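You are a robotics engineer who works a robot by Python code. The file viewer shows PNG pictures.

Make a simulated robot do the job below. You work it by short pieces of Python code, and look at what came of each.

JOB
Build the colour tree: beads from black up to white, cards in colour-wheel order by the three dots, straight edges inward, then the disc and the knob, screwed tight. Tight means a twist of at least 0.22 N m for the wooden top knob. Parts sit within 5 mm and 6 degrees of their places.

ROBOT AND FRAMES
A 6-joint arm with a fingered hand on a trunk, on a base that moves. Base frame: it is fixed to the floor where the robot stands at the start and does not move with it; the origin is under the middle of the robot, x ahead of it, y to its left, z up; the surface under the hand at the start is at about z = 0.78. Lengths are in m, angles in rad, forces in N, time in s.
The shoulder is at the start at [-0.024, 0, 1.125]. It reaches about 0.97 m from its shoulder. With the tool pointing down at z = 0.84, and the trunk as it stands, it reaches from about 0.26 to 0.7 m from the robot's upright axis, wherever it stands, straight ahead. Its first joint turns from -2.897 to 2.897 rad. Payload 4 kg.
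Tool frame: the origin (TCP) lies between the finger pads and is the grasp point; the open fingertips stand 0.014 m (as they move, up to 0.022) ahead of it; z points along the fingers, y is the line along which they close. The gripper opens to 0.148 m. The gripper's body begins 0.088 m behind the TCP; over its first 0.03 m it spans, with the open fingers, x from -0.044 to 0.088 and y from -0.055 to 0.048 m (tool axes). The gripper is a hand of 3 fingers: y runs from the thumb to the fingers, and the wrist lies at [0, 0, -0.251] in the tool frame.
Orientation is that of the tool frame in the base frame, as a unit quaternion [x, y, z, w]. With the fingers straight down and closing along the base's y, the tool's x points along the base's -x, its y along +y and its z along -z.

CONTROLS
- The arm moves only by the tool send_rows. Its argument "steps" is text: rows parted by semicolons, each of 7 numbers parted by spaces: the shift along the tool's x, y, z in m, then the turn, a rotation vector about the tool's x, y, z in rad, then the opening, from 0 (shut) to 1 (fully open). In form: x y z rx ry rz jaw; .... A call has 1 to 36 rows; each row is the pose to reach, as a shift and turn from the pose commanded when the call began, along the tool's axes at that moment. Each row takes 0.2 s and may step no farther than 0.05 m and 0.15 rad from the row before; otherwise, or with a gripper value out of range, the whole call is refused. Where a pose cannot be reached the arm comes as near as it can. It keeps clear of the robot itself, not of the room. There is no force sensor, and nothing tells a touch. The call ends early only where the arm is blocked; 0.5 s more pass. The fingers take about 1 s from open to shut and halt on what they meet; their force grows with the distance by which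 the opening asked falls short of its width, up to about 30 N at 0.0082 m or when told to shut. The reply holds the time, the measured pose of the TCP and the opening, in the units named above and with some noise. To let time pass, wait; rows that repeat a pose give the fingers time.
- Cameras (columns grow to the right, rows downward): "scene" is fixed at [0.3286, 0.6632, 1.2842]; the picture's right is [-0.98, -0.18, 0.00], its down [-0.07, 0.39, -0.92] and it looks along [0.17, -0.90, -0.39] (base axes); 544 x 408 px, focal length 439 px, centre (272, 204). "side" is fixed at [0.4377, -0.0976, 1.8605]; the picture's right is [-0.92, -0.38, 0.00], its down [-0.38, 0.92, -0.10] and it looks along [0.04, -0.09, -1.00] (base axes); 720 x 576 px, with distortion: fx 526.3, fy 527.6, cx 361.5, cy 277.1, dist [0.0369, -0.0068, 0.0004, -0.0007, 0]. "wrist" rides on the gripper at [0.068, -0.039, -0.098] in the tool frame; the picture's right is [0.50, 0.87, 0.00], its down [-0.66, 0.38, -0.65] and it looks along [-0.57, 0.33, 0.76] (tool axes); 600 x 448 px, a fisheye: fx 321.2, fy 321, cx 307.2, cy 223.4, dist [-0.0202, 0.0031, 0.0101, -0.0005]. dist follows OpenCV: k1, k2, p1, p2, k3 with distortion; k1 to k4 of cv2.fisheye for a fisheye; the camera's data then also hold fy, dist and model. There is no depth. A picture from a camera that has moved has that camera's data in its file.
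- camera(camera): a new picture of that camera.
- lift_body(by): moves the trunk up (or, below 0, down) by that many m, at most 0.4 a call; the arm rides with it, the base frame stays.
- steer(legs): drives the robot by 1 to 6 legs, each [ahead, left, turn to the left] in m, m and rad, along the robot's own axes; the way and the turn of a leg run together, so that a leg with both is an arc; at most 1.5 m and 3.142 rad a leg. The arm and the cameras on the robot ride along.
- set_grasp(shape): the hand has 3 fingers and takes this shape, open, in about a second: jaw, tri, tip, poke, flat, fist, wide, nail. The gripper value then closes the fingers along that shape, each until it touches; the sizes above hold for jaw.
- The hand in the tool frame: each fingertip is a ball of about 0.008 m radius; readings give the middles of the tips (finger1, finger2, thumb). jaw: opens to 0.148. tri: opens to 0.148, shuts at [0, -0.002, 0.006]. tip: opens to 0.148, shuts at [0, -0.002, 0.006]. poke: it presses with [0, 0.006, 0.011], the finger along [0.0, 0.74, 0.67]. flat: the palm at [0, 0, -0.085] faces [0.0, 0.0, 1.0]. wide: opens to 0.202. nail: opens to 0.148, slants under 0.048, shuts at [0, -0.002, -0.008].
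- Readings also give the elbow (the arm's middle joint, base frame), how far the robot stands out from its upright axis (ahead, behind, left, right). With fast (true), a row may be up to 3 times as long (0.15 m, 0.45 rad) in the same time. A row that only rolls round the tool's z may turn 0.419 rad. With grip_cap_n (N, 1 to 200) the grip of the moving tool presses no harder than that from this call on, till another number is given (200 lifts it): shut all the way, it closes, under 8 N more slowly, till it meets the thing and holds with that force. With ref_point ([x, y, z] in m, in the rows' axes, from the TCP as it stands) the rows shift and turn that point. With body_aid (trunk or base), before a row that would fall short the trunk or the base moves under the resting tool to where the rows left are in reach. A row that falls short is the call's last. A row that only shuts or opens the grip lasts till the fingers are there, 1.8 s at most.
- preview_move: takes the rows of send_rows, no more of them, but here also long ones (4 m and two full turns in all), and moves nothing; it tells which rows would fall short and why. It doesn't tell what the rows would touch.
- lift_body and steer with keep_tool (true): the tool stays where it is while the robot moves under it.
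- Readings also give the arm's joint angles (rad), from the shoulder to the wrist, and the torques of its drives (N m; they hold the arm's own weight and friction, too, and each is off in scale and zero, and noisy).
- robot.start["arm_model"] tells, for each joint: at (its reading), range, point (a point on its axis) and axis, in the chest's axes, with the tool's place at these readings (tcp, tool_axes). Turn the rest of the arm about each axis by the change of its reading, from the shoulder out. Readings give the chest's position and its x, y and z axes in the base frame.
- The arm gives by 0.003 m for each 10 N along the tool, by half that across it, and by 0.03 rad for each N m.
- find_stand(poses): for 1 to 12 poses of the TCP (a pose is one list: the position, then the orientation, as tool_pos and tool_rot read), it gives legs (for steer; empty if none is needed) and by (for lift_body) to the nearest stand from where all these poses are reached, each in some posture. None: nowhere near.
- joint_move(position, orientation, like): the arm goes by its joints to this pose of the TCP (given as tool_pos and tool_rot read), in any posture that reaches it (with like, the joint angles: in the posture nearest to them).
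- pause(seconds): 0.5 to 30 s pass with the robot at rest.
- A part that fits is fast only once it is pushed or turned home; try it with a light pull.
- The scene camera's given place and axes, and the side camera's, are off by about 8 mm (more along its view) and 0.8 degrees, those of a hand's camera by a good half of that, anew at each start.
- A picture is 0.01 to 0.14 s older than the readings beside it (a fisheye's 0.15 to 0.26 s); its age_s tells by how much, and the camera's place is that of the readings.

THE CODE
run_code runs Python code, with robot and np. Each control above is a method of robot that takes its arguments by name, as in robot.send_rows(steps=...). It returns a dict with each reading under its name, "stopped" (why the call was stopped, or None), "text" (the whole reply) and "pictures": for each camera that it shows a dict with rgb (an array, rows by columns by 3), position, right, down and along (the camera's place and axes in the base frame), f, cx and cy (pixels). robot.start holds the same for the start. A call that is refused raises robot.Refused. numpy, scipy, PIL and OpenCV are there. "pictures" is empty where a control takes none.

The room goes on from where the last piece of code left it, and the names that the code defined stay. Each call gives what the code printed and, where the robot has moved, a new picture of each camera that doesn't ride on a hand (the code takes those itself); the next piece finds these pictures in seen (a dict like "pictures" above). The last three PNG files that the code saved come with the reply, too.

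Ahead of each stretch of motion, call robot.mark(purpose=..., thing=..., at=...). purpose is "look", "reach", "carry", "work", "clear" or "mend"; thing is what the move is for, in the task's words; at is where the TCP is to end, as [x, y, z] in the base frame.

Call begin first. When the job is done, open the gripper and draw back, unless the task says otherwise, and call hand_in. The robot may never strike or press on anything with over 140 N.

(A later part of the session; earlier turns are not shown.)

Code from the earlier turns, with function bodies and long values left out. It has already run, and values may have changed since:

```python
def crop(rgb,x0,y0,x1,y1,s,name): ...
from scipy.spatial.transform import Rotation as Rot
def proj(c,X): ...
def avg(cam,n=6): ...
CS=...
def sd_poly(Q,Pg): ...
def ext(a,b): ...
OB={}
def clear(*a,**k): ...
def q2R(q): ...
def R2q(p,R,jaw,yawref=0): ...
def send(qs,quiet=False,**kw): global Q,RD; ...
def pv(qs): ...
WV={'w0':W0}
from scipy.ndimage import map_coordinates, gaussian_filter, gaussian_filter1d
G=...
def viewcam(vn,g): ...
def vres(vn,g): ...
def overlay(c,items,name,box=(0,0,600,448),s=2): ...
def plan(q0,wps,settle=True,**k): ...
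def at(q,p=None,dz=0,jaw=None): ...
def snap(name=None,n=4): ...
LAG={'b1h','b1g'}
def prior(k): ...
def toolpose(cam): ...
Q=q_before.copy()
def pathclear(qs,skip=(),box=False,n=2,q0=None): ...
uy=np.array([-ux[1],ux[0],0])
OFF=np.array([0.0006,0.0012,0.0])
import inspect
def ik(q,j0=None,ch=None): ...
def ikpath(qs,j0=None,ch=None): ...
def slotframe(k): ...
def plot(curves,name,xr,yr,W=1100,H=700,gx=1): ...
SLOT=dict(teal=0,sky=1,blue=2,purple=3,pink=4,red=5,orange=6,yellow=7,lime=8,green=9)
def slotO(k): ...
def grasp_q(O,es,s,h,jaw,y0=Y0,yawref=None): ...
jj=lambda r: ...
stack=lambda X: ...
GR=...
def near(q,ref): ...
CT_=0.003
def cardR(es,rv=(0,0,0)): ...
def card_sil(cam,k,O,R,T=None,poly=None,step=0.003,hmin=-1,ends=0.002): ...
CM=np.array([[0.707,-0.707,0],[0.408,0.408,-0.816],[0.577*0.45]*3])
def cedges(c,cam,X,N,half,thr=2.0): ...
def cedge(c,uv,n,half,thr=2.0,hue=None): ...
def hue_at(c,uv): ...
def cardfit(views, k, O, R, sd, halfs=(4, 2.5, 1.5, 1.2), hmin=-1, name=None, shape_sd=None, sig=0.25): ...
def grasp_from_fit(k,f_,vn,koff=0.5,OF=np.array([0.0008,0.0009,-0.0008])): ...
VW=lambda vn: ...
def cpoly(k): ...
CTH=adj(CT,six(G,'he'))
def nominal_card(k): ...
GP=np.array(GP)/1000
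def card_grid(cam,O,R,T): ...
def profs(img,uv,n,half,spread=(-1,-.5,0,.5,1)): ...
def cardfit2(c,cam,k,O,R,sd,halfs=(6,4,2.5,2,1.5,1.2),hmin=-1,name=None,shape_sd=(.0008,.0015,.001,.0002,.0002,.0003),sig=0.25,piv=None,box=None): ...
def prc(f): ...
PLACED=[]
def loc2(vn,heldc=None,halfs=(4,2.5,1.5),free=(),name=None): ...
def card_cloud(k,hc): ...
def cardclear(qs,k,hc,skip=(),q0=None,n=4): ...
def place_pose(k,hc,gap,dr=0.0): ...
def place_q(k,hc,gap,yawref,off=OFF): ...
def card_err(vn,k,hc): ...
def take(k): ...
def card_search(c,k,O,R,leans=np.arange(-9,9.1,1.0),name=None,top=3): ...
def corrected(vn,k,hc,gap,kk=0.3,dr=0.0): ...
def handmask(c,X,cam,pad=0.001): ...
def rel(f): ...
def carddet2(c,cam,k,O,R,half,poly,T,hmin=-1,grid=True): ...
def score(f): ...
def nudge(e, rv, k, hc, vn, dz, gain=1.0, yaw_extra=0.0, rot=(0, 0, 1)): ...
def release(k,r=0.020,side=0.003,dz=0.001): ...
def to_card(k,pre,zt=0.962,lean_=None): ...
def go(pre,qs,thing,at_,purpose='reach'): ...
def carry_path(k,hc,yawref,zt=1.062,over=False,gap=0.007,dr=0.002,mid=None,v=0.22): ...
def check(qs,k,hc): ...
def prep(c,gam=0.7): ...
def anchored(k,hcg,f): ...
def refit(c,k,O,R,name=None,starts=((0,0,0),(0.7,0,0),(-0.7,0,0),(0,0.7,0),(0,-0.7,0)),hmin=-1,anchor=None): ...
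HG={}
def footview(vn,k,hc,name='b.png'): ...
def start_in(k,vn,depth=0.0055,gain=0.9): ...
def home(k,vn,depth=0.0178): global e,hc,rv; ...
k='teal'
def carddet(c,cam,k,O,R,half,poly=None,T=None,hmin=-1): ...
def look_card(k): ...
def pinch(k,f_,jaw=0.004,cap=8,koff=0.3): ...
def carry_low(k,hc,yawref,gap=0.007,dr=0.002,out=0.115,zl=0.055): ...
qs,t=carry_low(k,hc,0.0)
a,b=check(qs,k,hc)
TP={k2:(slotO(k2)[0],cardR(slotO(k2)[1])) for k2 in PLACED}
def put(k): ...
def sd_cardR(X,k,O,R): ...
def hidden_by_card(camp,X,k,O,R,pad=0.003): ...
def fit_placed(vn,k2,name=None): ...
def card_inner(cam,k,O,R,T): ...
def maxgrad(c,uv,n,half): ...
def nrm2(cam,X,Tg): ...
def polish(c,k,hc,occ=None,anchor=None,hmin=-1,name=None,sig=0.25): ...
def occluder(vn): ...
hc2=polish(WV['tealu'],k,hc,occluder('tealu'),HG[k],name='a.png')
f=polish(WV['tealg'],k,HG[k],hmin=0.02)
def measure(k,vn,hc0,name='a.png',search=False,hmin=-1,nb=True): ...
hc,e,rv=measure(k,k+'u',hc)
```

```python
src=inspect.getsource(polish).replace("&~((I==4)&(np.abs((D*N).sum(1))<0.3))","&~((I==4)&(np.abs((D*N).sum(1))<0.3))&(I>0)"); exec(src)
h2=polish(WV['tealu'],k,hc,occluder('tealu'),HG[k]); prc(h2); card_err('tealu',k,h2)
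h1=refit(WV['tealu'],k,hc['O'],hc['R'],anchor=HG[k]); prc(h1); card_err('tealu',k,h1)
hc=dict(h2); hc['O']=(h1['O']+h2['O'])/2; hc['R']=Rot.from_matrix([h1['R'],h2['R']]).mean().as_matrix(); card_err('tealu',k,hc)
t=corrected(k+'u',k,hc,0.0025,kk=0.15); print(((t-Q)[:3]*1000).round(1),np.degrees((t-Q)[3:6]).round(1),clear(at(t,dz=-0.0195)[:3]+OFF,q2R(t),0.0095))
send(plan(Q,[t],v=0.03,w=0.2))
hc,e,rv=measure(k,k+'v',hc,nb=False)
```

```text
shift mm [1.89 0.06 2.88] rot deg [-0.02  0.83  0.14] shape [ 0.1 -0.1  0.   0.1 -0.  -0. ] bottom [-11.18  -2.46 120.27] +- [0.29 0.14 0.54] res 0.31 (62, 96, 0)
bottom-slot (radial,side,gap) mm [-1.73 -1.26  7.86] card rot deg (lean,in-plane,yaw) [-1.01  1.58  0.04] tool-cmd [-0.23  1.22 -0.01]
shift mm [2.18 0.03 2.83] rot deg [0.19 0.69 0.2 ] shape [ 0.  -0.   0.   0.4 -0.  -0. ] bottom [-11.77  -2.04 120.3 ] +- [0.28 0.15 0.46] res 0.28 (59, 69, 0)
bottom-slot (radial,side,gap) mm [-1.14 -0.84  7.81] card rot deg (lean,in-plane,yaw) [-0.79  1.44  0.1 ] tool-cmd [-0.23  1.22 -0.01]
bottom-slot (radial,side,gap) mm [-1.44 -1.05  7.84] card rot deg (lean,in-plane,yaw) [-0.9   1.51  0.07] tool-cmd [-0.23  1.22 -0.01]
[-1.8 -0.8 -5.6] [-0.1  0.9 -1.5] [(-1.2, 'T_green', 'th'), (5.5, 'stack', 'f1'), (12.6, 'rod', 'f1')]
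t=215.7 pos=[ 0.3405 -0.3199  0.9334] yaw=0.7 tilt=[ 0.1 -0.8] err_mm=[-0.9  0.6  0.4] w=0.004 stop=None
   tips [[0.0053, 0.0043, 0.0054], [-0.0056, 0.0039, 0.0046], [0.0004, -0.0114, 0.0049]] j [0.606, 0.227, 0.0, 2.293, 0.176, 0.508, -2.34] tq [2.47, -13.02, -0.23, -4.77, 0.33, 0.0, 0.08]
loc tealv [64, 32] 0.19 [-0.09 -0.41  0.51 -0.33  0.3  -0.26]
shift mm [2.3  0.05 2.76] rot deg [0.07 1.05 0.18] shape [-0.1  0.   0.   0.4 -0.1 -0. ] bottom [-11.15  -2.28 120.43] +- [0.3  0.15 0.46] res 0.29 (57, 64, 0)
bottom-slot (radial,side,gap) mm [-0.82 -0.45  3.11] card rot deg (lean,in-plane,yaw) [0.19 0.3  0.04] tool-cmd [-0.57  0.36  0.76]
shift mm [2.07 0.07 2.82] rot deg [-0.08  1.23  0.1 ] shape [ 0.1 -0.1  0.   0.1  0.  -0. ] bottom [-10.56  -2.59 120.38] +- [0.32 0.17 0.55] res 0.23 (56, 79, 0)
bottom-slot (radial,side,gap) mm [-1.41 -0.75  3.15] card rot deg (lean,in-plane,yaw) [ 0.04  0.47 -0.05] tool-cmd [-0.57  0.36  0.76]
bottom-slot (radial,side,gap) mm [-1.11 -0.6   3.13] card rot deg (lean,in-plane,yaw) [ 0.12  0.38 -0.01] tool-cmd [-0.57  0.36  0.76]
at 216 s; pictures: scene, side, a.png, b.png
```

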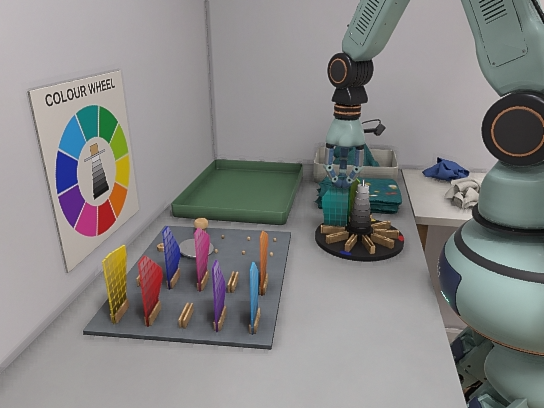

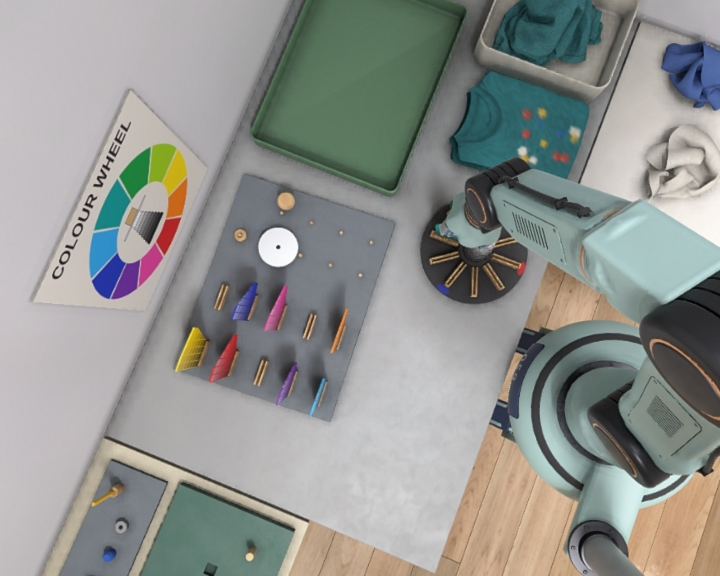

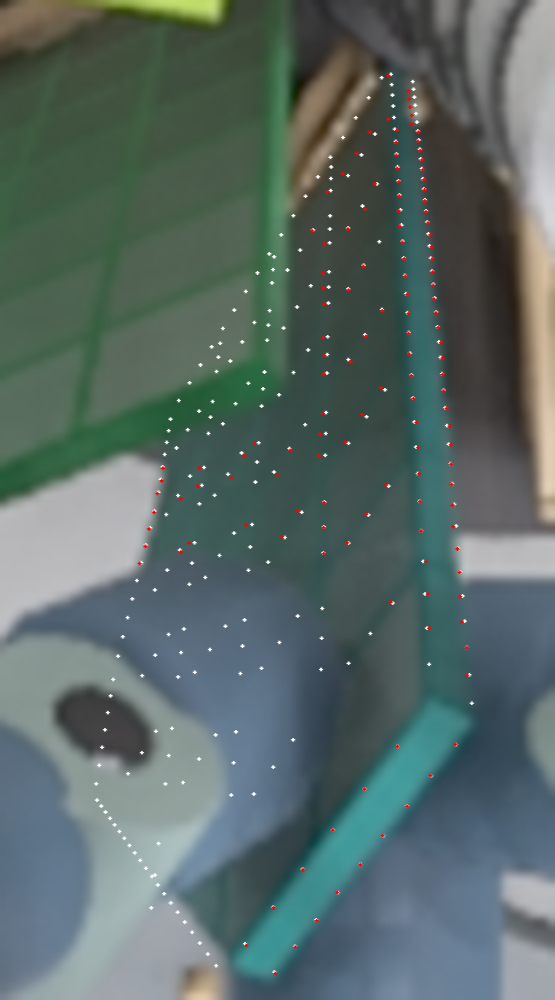

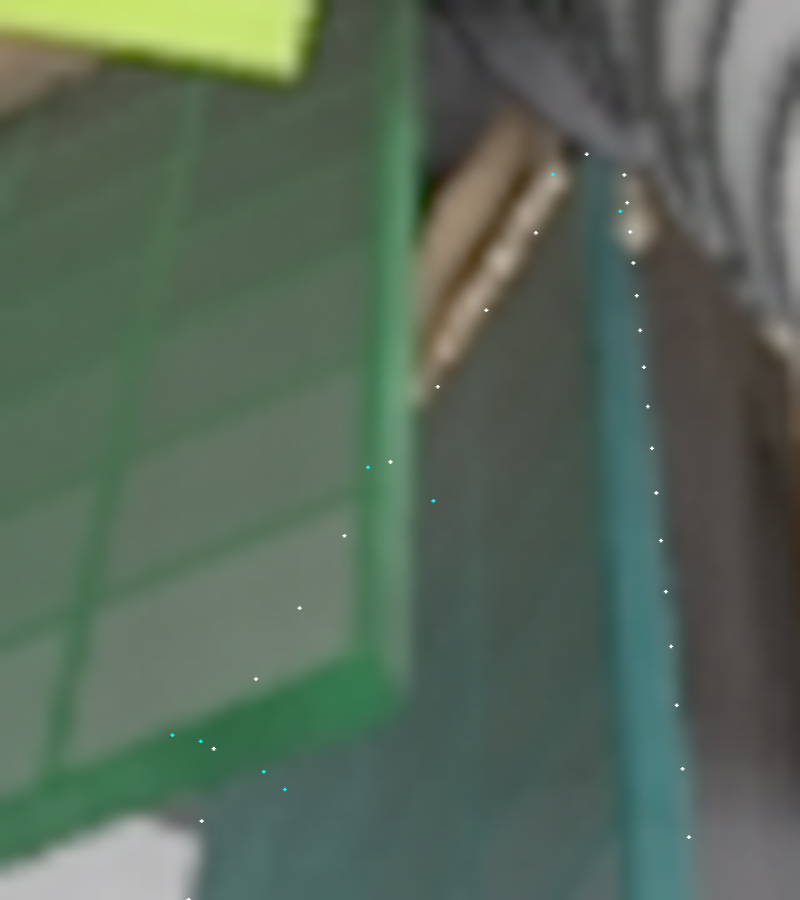

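```python
e[0]=-0.00065; e[1]=-0.00045
start_in(k,k+'v',gain=1.0)
hc,e,rv=measure(k,k+'w',hc,hmin=0.008,nb=False)
```

```text
t=216.9 pos=[ 0.3423 -0.3183  0.9233] yaw=0.8 tilt=[ 0.1 -0.8] err_mm=[ 0.3  1.8 -1.1] w=0.004 stop=None
   tips [[0.0053, 0.0043, 0.0054], [-0.0056, 0.0039, 0.0046], [0.0004, -0.0114, 0.0049]] j [0.6, 0.248, 0.0, 2.299, 0.183, 0.482, -2.342] tq [1.85, -13.49, -1.03, -4.81, 0.25, 0.0, 0.04]
loc tealw [63, 26] 0.34 [-0.22 -0.56  1.32 -0.02  0.18 -0.34]
shift mm [2.25 0.02 2.84] rot deg [-0.22  0.97  0.04] shape [-0.1  0.1  0.   0.4 -0.   0. ] bottom [-11.26  -2.91 120.33] +- [0.26 0.14 0.46] res 0.21 (51, 60, 0)
bottom-slot (radial,side,gap) mm [ 0.55  0.84 -6.1 ] card rot deg (lean,in-plane,yaw) [-0.01  0.2   0.  ] tool-cmd [-0.02  1.65  0.09]
shift mm [1.88 0.08 2.85] rot deg [-0.39  0.92  0.02] shape [ 0.  -0.   0.   0.1  0.  -0. ] bottom [-11.    -3.21 120.31] +- [0.29 0.14 0.55] res 0.27 (51, 81, 0)
bottom-slot (radial,side,gap) mm [ 0.29  0.54 -6.08] card rot deg (lean,in-plane,yaw) [-0.19  0.15 -0.03] tool-cmd [-0.02  1.65  0.09]
bottom-slot (radial,side,gap) mm [ 0.42  0.69 -6.09] card rot deg (lean,in-plane,yaw) [-0.1   0.18 -0.01] tool-cmd [-0.02  1.65  0.09]
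at 217 s; pictures: scene, side, a.png, b.png
```

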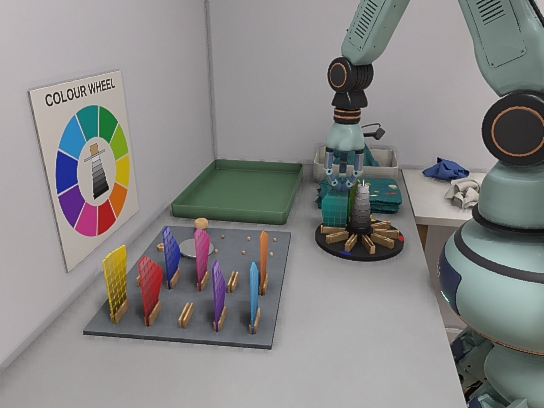

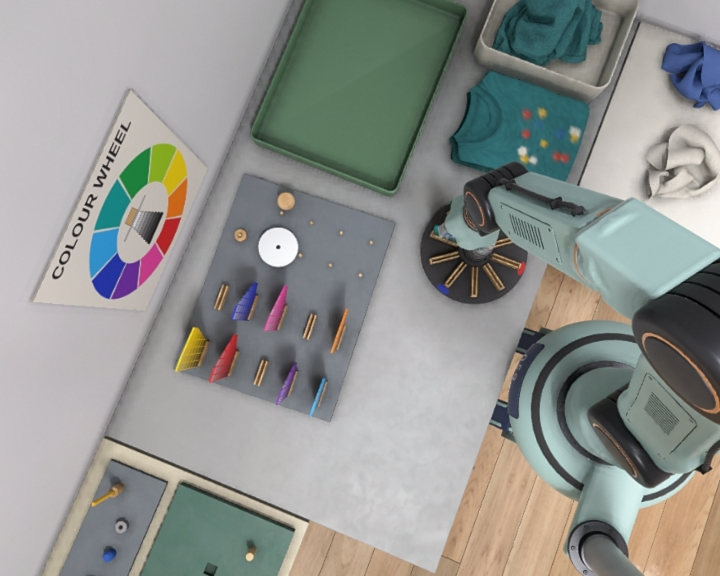

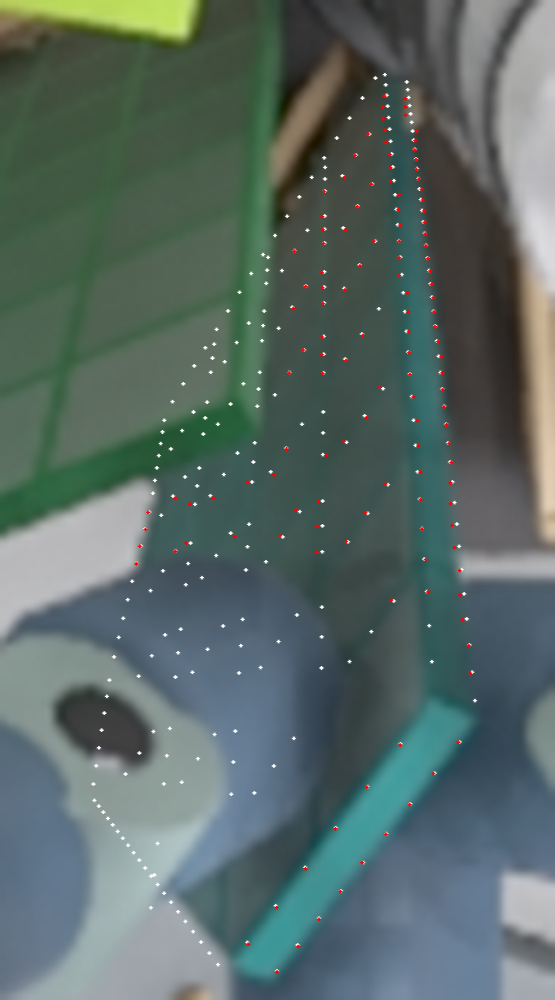

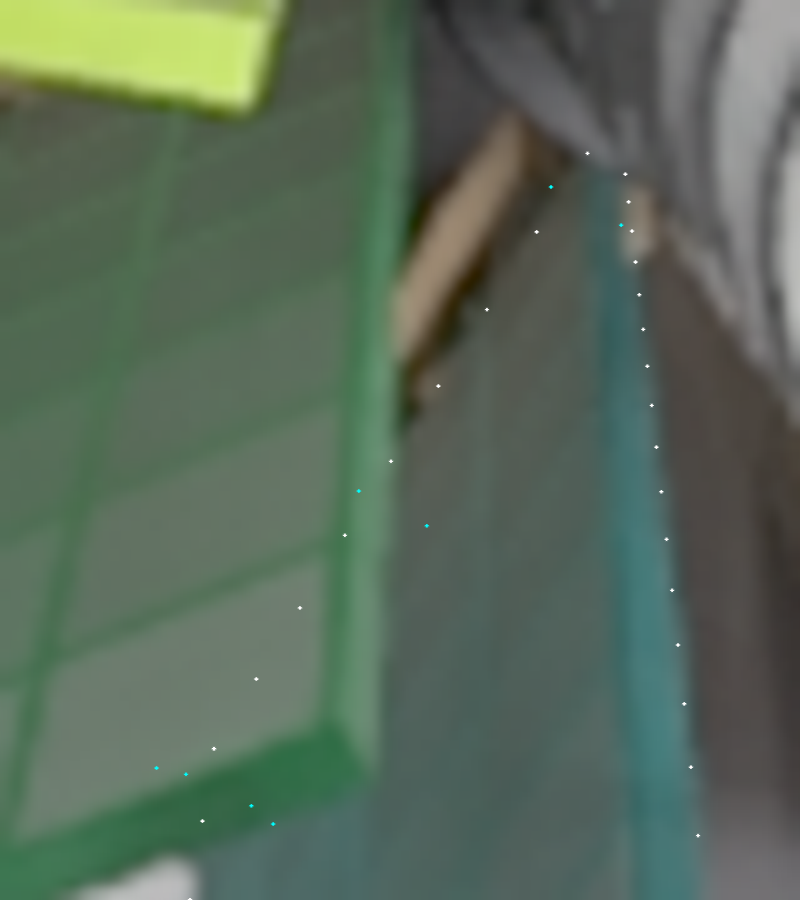

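```python
home(k,k+'w',depth=0.0175)
assert -0.0185<e[2]<-0.0155
pre=release('teal',r=0.018,side=0.0035); qs,g=to_card('sky',pre)
pc=pathclear(qs[1:],q0=qs[0]); print(pathclear(pre,skip=['T_teal']),pathclear(qs,q0=pre[-1]),pc,pv(np.vstack([pre,qs])))
```

```text
t=217.8 pos=[ 0.3424 -0.3185  0.9136] yaw=0.8 tilt=[ 0.1 -0.8] err_mm=[0.6 2.  0.6] w=0.004 stop=None
   tips [[0.0053, 0.0043, 0.0054], [-0.0056, 0.0039, 0.0046], [0.0004, -0.0114, 0.0049]] j [0.6, 0.276, 0.0, 2.306, 0.195, 0.449, -2.356] tq [1.85, -13.58, -0.94, -4.74, 0.21, -0.04, 0.1]
shift mm [2.29 0.09 2.75] rot deg [0.02 0.52 0.06] shape [ 0.   0.   0.   0.3  0.  -0. ] bottom [-12.22  -2.35 120.35] +- [0.31 0.18 0.47] res 0.26 (45, 45, 0)
loc tealz [55, 31] 0.2 [-0.73 -1.04  0.74 -1.15  1.37 -0.99]
bottom-slot (radial,side,gap) mm [  0.54   0.5  -16.83] card rot deg (lean,in-plane,yaw) [ 0.14 -0.19 -0.06] tool-cmd [-0.61  1.35  0.78]
[(-4.8, 'T_green', 'th'), (4.2, 'stack', 'f1')] [(-2.3, 'T_green', 'th'), (1.2, 'T_teal', 'th'), (4.8, 'sky', 'f1'), (28.8, 'orange', 'f2')] [(1.8, 'T_teal', 'th'), (3.4, 'T_green', 'th'), (4.8, 'sky', 'f1'), (28.8, 'orange', 'f2')] every row is in reach
at 218 s; pictures: scene, side, a.png
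```

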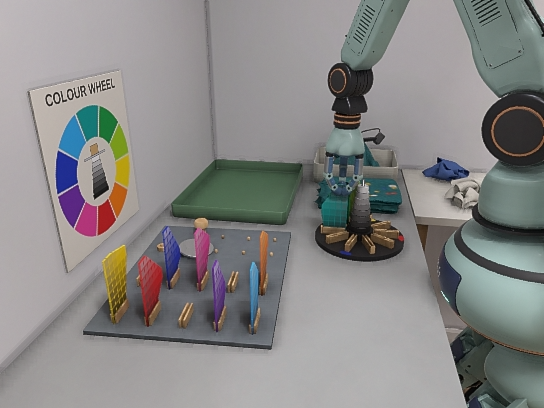

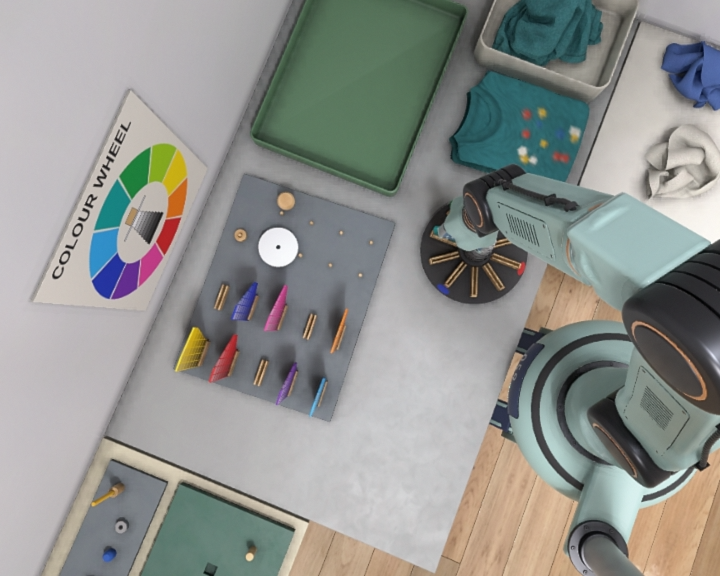

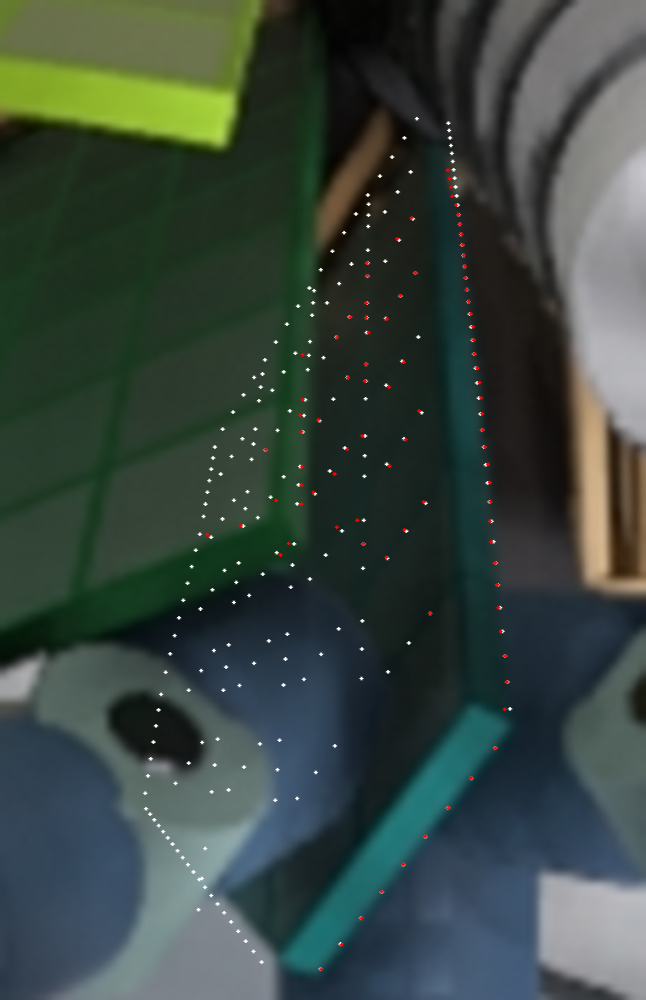

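```python
PLACED.remove('teal'); pre=release('teal',r=0.0175,side=0.003,dz=0.003); qs,g=to_card('sky',pre)
go(pre,qs,'sky-blue card',g[:3]); k='sky'; f_=look_card(k)
Sn=avg('scene'); crop(Sn['rgb'],300,160,420,270,8,'b.png')
```

```text
t=222.6 pos=[0.4776 0.0566 0.9195] yaw=-86.4 tilt=[-0.2  0.1] err_mm=[ 1.2  2.6 -1.8] w=0.0382 stop=None
   tips [[0.023, 0.0146, 0.006], [-0.023, 0.0136, 0.0062], [-0.0004, -0.0273, 0.006]] j [-0.387, 0.443, 0.0, 1.918, -0.087, 0.661, 0.389] tq [-0.4, -16.84, -1.03, -5.54, 0.25, -0.02, 0.08]
shift mm [0.5  1.56 1.14] rot deg [ 0.09 -0.15 -0.02] shape [ 0.3  0.4 -0.   0.2 -0.   0. ] bottom [474.14  54.18 790.86] +- [0.28 0.17 0.7 ] res 0.18 (56, 106, 0)
at 223 s; pictures: scene, side, a.png, b.png
```

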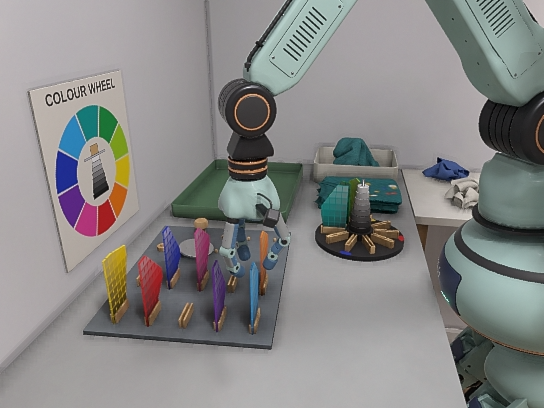

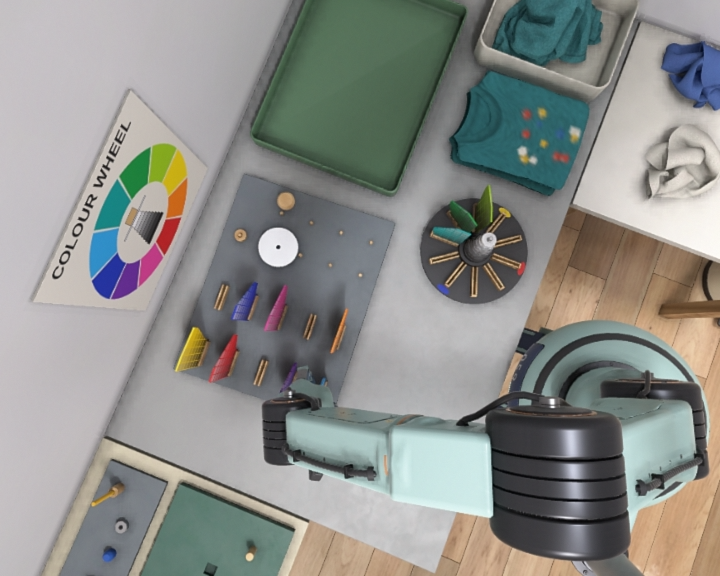

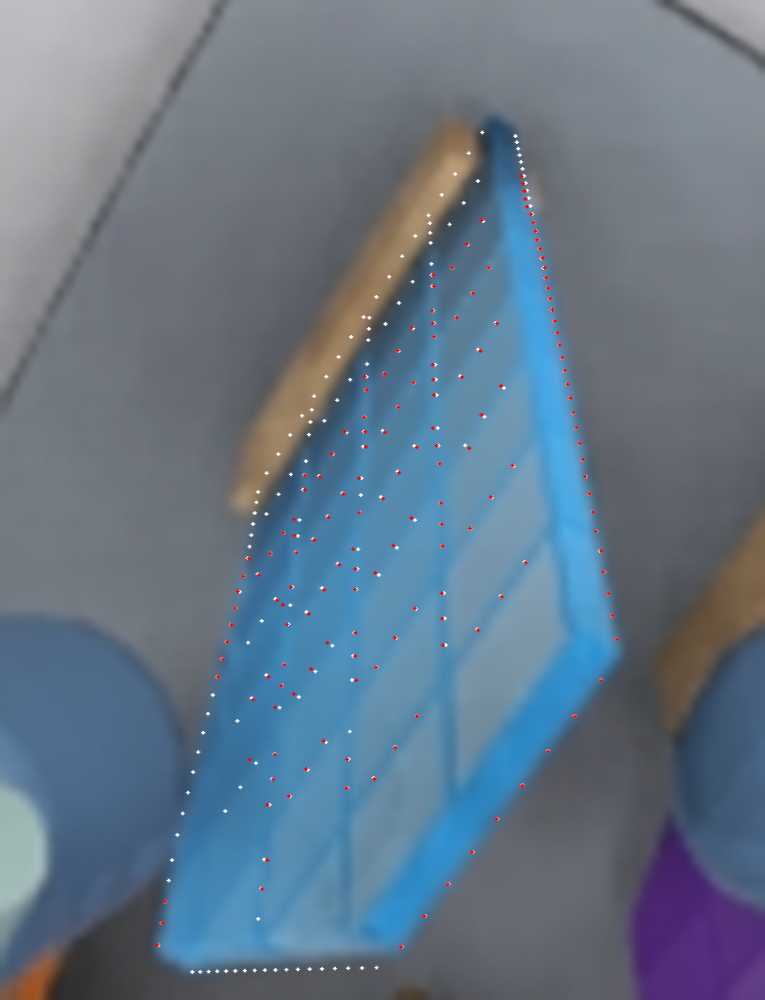

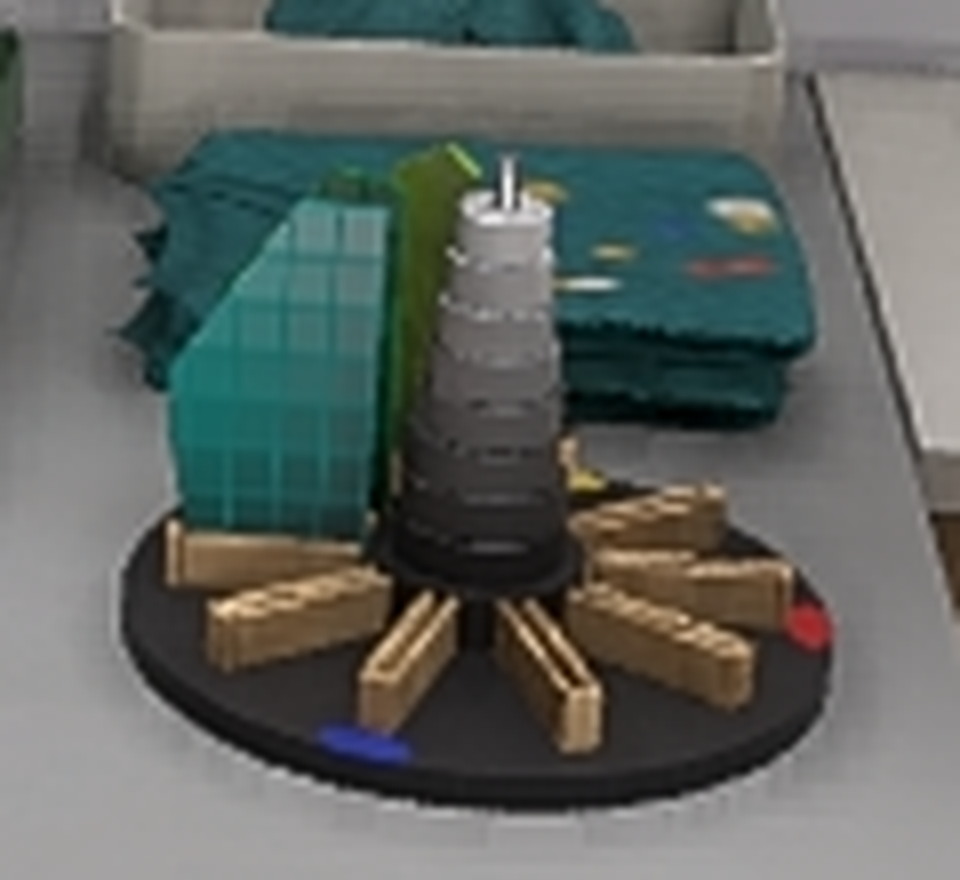

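```python
hc=pinch(k,f_)
p,R=place_pose(k,hc,0.007,0.002); t=R2q(p-OFF,R,Q[6],np.radians(37)); er=slotO(k)[1]
w0=at(Q,dz=0.022); w1=at(Q,dz=0.042); w2=at(Q,[0.39,0.0,0.962]); w2[3]=Q[3]+0.3; w3=at(t,t[:3]+er*0.035+[0,0.02,0.03]); w4=at(t,dz=0.014)
qs=plan(Q,[w0,w1,w2,w3,w4,t],vs=[0.07,0.12,0.2,0.22,0.13,0.06],blend=[0.004,0.015,0.04,0.025,0.01]); a,b=check(qs,k,hc); print(ik(at(t,dz=-0.024),ikpath(qs)[-1,:7]))
```

```text
move [ -1.7  -1.1 -14.1  -1.8]
t=224.9 pos=[0.4749 0.0528 0.906 ] yaw=-86.3 tilt=[-0.2  0.1] err_mm=[ 0.2 -0.1 -1.2] w=0.0 stop=None
   tips [[0.007, 0.0052, 0.0062], [-0.0073, 0.0053, 0.0066], [0.0002, -0.0086, 0.0069]] j [-0.384, 0.466, 0.0, 1.93, -0.091, 0.628, 0.387] tq [-0.22, -17.46, -0.41, -5.53, 0.17, 0.16, 0.06]
shift mm [2.33 2.05 0.79] rot deg [ 0.84  0.11 -0.4 ] shape [ 0.  0.  0. -0.  0.  0.] bottom [ -2.11   1.14 114.2 ] +- [0.3  0.2  0.76] res 0.11 (34, 36, 0)
kinematic foot z 116.5
22 card [(26.1, 'slots'), (27.6, 'stack'), (33.5, 'T_teal'), (36.7, 'orange')] hand [(15.3, 'T_teal', 'th'), (20.9, 'stack', 'f1'), (25.5, 'rod', 'f1'), (32.8, 'purple', 'f1')] every row is in reach j4max 2.35 j6min 0.47 j7 -2.86 0.38 reach 0.472 0.348
(array([ 0.5157,  0.2572,  0.    ,  2.3624,  0.1592,  0.3968, -2.8787]), np.float64(1.6653345369377348e-16))
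at 225 s; pictures: scene, side, b.png
```

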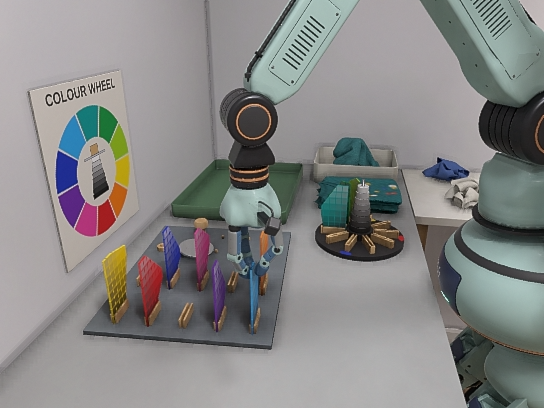

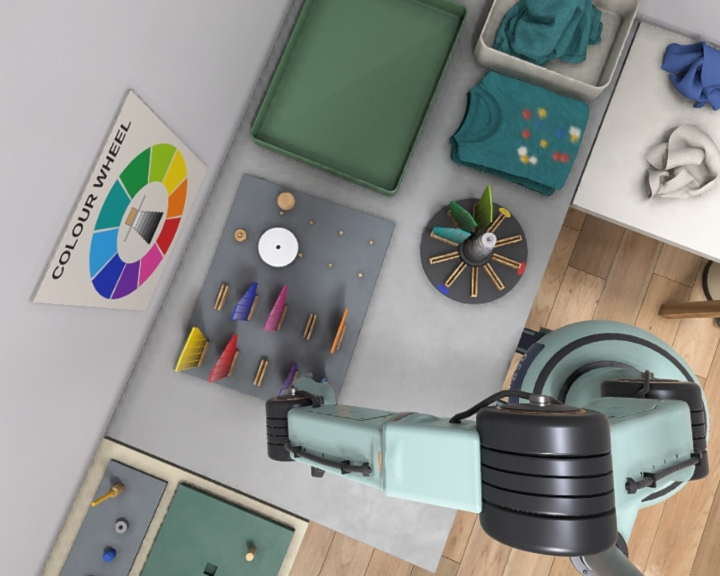

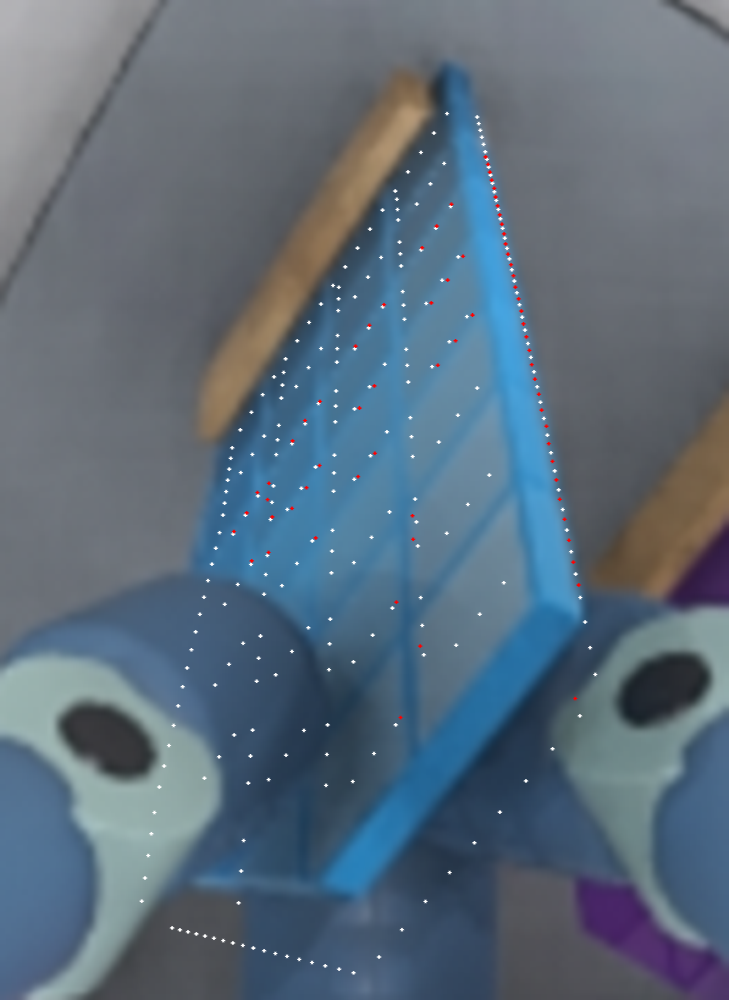

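```python
def edge_search(c,k,O,R,sd=(0.002,0.0012,0.001,2.0,1.5,2.0),hmin=-1,occ=None,n0=500,seed=0):
    if 'c2' not in c: c['c2']=c['rgbf']@(CM*np.array([1,1,1.8])[:,None]).T
    piv=np.array([GR[k][0],0,GR[k][1]]); rng=np.random.default_rng(seed); sd=np.array(sd); sd[3:]=np.radians(sd[3:])
    X,N,Tg,I=card_sil(CTH,k,O,R); Xi,Ti,pi_=card_inner(CTH,k,O,R,CT_); D=X-CTH['position']; D/=np.linalg.norm(D,axis=1)[:,None]
    m=(I>0)&~((I==4)&(np.abs((D*N).sum(1))<0.3)); w=np.where(I==5,2.5,1.)[m]; XX=np.vstack([X[m],Xi]); TT=np.vstack([Tg[m],Ti]); w=np.r_[w,np.where(pi_[:,1]>0.127,2.5,0.8)]
    keep=~handmask(c,XX,CTH,0.002)&((XX-O)@R[:,2]>hmin)
    if occ is not None: keep&=~occ(XX)
    L=(XX[keep]-O)@R; LT=TT[keep]@R; w=w[keep]; Xg,Tgg=card_grid(CTH,O,R,CT_); kg=~handmask(c,Xg,CTH,0.003)&(GP[:,1]>hmin); Lg=(Xg[kg]-O)@R; LTg=Tgg[kg]@R
    def mod(x): R2=R@Rot.from_rotvec(x[3:]).as_matrix(); return O+R@(x[:3]+piv)-R2@piv,R2
    best=None
    for sg,its in ((2.0,3),(1.1,3),(0.8,2)):
        gx=[gaussian_filter(c['c2'][...,ch],sg,order=(0,1)) for ch in range(3)]; gy=[gaussian_filter(c['c2'][...,ch],sg,order=(1,0)) for ch in range(3)]
        def sc(x):
            O2,R2=mod(x); uv,n=nrm2(CTH,O2+L@R2.T,LT@R2.T); yx=uv.T[::-1]; g=np.sqrt(sum((map_coordinates(a,yx,order=1)*n[:,0]+map_coordinates(b,yx,order=1)*n[:,1])**2 for a,b in zip(gx,gy)))
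            return (w*np.tanh(g*sg/8)).sum()-0.5*((x/sd)**2).sum()
        if best is None: pop=rng.normal(size=(n0,6))*sd; pop[0]=0
        for it in range(its):
            s=np.array([sc(x) for x in pop]); el=pop[np.argsort(-s)[:16]]; best=el[0]; C=np.cov(el.T)+np.diag((sd*0.04)**2); pop=np.vstack([el,el[rng.integers(0,8,140)]+rng.multivariate_normal(np.zeros(6),C*0.7,140)])
    O2,R2=mod(best); return dict(O=O2,R=R2)
c=WV['skyg']; O,R=nominal_card(k); h0=edge_search(c,k,O,R,sd=(0.003,0.0012,0.002,0.6,0.5,0.8),hmin=0.02); hc=polish(c,k,h0,hmin=0.02,name='a.png'); prc(hc)
h1=refit(c,k,hc['O'],hc['R'],hmin=0.02,starts=((0,0,0),)); prc(h1)
```

```text
shift mm [-0.96 -1.34 -0.28] rot deg [ 0.91  0.01 -0.58] shape [ 0.2 -0.1  0.   0.1  0.   0. ] bottom [  0.98  -2.11 115.26] +- [0.26 0.15 0.73] res 0.19 (52, 110, 0)
shift mm [-1.22 -1.51  0.34] rot deg [ 0.93 -0.06 -0.52] shape [-0.   0.   0.   0.1 -0.  -0. ] bottom [  1.1   -2.24 114.65] +- [0.25 0.16 0.66] res 0.17 (47, 83, 0)
at 225 s; pictures: a.png
```

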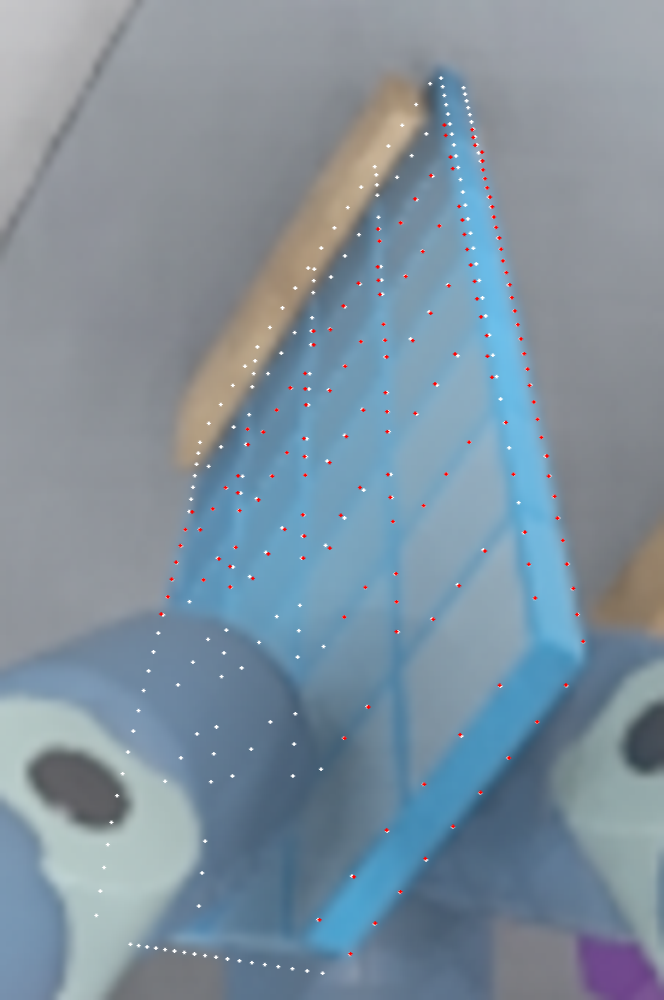

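```python
src=src.replace("wt[ns+len(GP):]=0.5","wt[ns+len(GP):]=np.where(pi_[:,1]>0.127,0.5,0.1)"); exec(src)
HG[k]=hc=polish(c,k,h1,hmin=0.02); prc(hc)
def infit(c,k,hc0,hmin=-1,wide=False,occ=None):
    A=HG[k]; cands=[]
    h0=edge_search(c,k,hc0['O'],hc0['R'],sd=(0.0012,0.0008,0.0008,2.5,1.2,2.5) if wide else (0.0006,0.0005,0.0005,0.6,0.5,0.8),hmin=hmin,occ=occ,n0=900 if wide else 300)
    cands.append(refit(c,k,h0['O'],h0['R'],anchor=A,hmin=hmin,starts=((0,0,0),(0.5,0.5,0),(-0.5,-0.5,0))))
    if wide: h0=card_search(c,k,hc0['O'],hc0['R'],top=2); cands.append(refit(c,k,h0['O'],h0['R'],anchor=A,hmin=hmin,starts=((0,0,0),)))
    else: cands.append(refit(c,k,hc0['O'],hc0['R'],anchor=A,hmin=hmin,starts=((0,0,0),)))
    ps=[polish(c,k,h,occ,A,hmin=hmin) for h in cands]; i=int(np.argmax([score(h)+score(p) for h,p in zip(cands,ps)])); return cands[i]
def measure(k,vn,hc0,name='a.png',search=False,hmin=-1,nb=True):
    for _ in range(5): robot.camera(camera='wrist')
    c=prep(snap(vn,n=10)); loc2(vn,(k,hc0))
    if nb:
        for k2 in PLACED:
            if (SLOT[k2]-SLOT[k])%10 in(1,9): fit_placed(vn,k2)
    occ=occluder(vn); hc=infit(c,k,hc0,hmin,search,occ)
    prc(hc); e1,r1=card_err(vn,k,hc); h2=polish(c,k,hc,occ,HG[k],hmin=hmin,name=name); prc(h2); card_err(vn,k,h2)
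    hm=dict(h2); hm['O']=(hc['O']+h2['O'])/2; hm['R']=Rot.from_matrix([hc['R'],h2['R']]).mean().as_matrix(); footview(vn,k,hm); return (hm,*card_err(vn,k,hm))
p,R=place_pose(k,hc,0.006,0.0025); t=R2q(p-OFF,R,Q[6],np.radians(37)); w3=at(t,t[:3]+er*0.035+[0,0.02,0.03]); w4=at(t,dz=0.014)
qs=plan(Q,[w0,w1,w2,w3,w4,t],vs=[0.07,0.12,0.2,0.22,0.13,0.06],blend=[0.004,0.015,0.04,0.025,0.01]); a,b=check(qs,k,hc)
assert a[0][0]>9 and b[0][0]>8
robot.mark(purpose='carry',thing='sky-blue card',at=(t[:3]-[0,0,0.023]).round(3).tolist())
send(qs)
hc,e,rv=measure(k,k+'u',hc,search=True)
```

```text
shift mm [-1.37 -1.7   0.67] rot deg [ 1.01 -0.05 -0.56] shape [ 0.1 -0.1  0.   0.1 -0.   0. ] bottom [  1.26  -2.28 114.31] +- [0.25 0.15 0.73] res 0.13 (52, 102, 0)
22 card [(25.1, 'slots'), (28.2, 'stack'), (33.8, 'T_teal'), (41.6, 'orange')] hand [(19.7, 'T_teal', 'th'), (24.7, 'stack', 'f1'), (32.8, 'purple', 'f1'), (47.6, 'orange', 'f2')] every row is in reach j4max 2.36 j6min 0.46 j7 -2.83 0.38 reach 0.472 0.346
t=229.5 pos=[ 0.3424 -0.2792  0.93  ] yaw=37.1 tilt=[-1.  -0.7] err_mm=[ 0.5  1.8 -0.7] w=0.0 stop=None
   tips [[0.0047, 0.0051, 0.006], [-0.0069, 0.0052, 0.0052], [0.0002, -0.0086, 0.0069]] j [0.492, 0.185, 0.0, 2.363, 0.117, 0.459, -2.812] tq [0.38, -12.92, -0.9, -4.93, 0.07, -0.1, 0.02]
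loc skyu [64, 16] 0.37 [ 0.59 -1.46  0.81 -2.2  -1.13  0.96]
teal in slot: shift [-0.6 -0.2 -0. ] rot [-0.92 -0.    0.04] 0.18 (61, 100, 0)
shift mm [-0.44 -0.03  1.24] rot deg [ 3.69 -1.1  -0.29] shape [ 0.  -0.   0.   0.1 -0.1 -0. ] bottom [ -1.68   4.48 113.51] +- [0.19 0.11 0.45] res 0.2 (61, 96, 4)
bottom-slot (radial,side,gap) mm [4.52 5.12 6.8 ] card rot deg (lean,in-plane,yaw) [ 2.37 -1.    0.11] tool-cmd [ 0.6  -0.11  0.14]
shift mm [-0.45 -0.1   1.12] rot deg [ 3.74 -1.09 -0.47] shape [ 0.1 -0.   0.  -0.  -0.1  0. ] bottom [ -1.65   4.49 113.63] +- [0.21 0.12 0.51] res 0.24 (63, 124, 0)
bottom-slot (radial,side,gap) mm [4.49 5.13 6.69] card rot deg (lean,in-plane,yaw) [ 2.41 -0.99 -0.08] tool-cmd [ 0.6  -0.11  0.14]
bottom-slot (radial,side,gap) mm [4.51 5.12 6.74] card rot deg (lean,in-plane,yaw) [ 2.39 -1.    0.02] tool-cmd [ 0.6  -0.11  0.14]
at 230 s; pictures: scene, side, a.png, b.png
```

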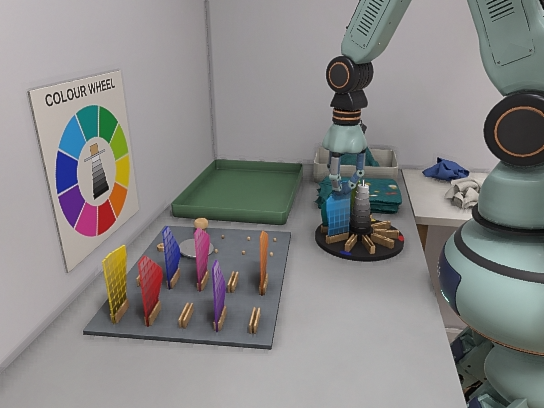

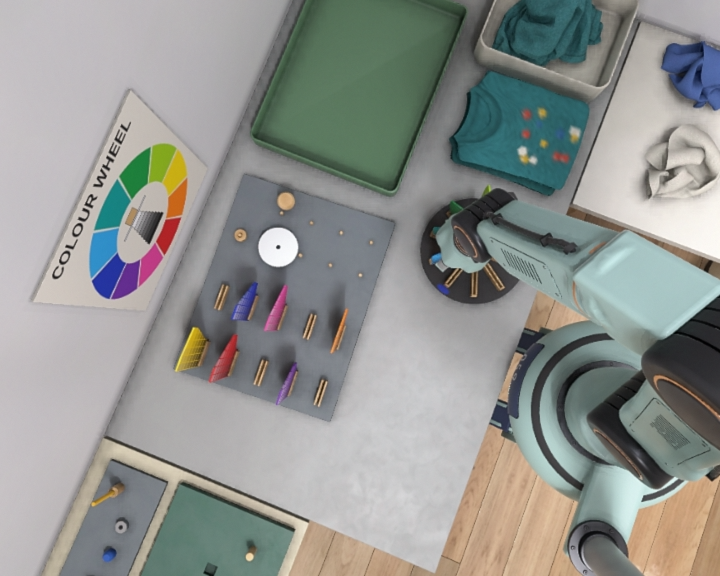

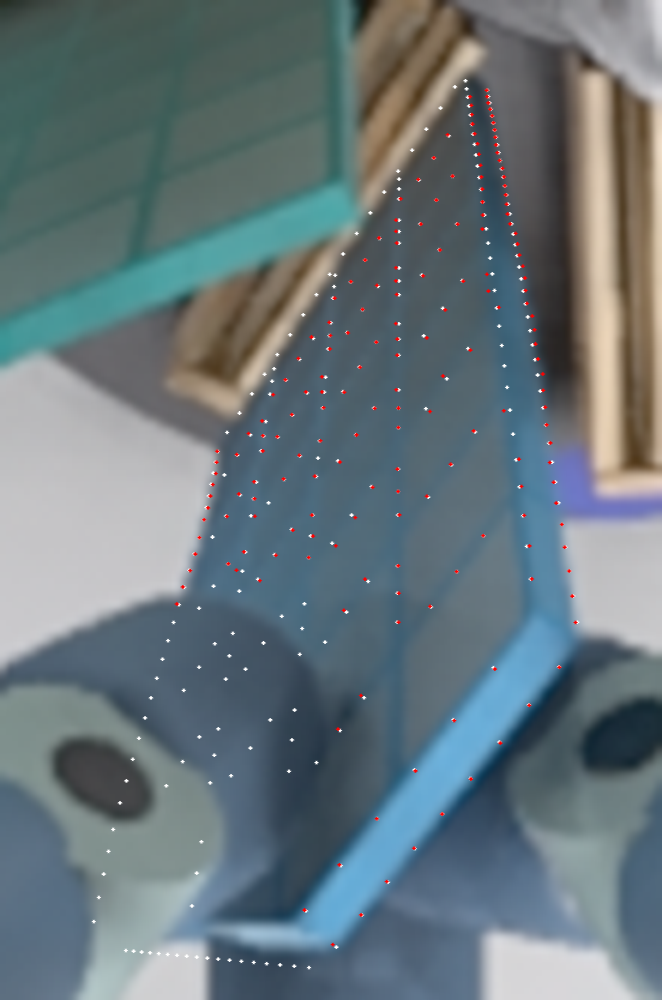

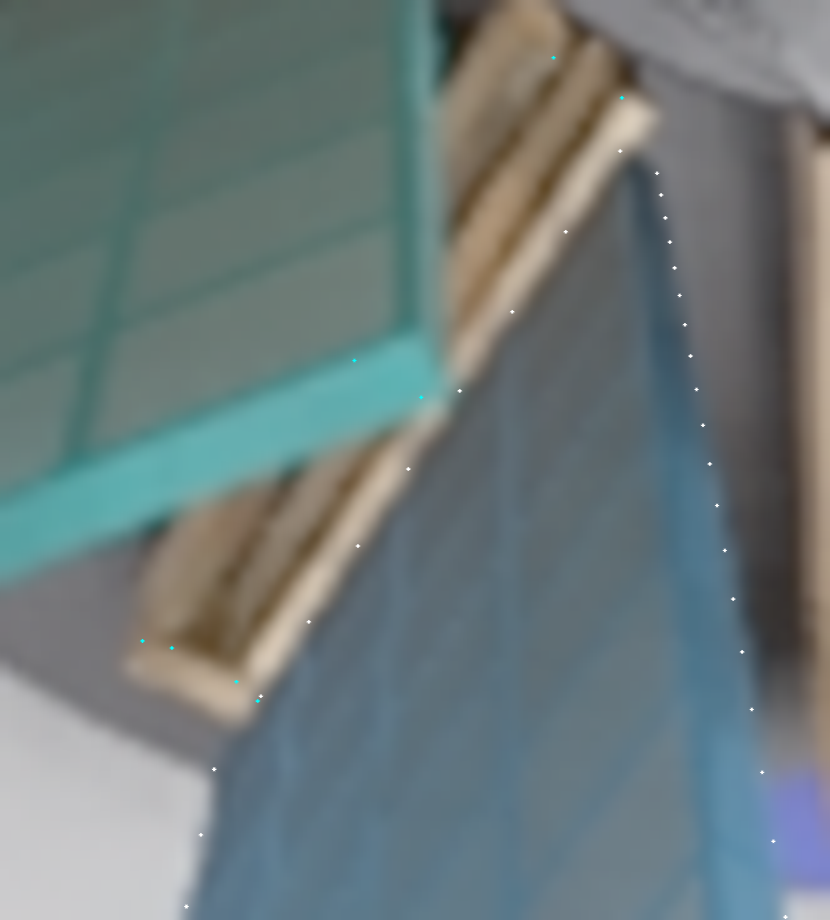

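```python
_prior=prior
def prior(k):
    if k[-2:-1]=='_' and k[:-2] not in LAG: return 0,(0.0009 if k[-1] in 'xyz' else 0.0025)
    return _prior(k)
loc2('skyu',(k,hc),name='a.png',halfs=(4,2.5,1.5,1.5)); card_err('skyu',k,hc); r=vres('skyu',G); print(np.round(r*0.7,1))
```

```text
loc skyu [74, 15] 0.2 [ 0.78 -1.85  2.06 -1.54 -1.08  1.59]
bottom-slot (radial,side,gap) mm [4.48 4.85 8.04] card rot deg (lean,in-plane,yaw) [ 2.42 -1.02  0.05] tool-cmd [ 0.75 -0.42  1.43]
[-0.3  0.1 -0.4 -0.   0.1 -0.4 -0.  -0.  -0.5 -0.  -0.  -0.  -0.2 -0.1 -0.  -0.  -0.  -0.2 -0.  -0.5 -0.   0.1 -0.1  1.4 -0.3 -0.6 -0.   0.1  0.3  0.8  1.4
 -0.1 -0.4 -0.1  0.1  0.1 -0.  -0.4 -0.  -0.1 -0.2  0.2 -0.  -0.2 -0.   0.1  0.  -0.1  0.1 -0.   0.1 -0.4 -0.1 -0.3  0.1 -0.2 -0.1 -0.2  0.  -0.4 -0.3  0.
 -0.4 -0.1  0.5 -0.  -0.3 -0.3 -0.3 -0.  -0.1 -0.3 -0.3 -0.3 -0.1 -0.1 -0.4 -0.5 -0.5 -0.4 -0.4 -0.1 -0.1 -0.4 -0.3 -0.5 -0.4 -0.5 -0.8]
at 230 s; pictures: a.png
```

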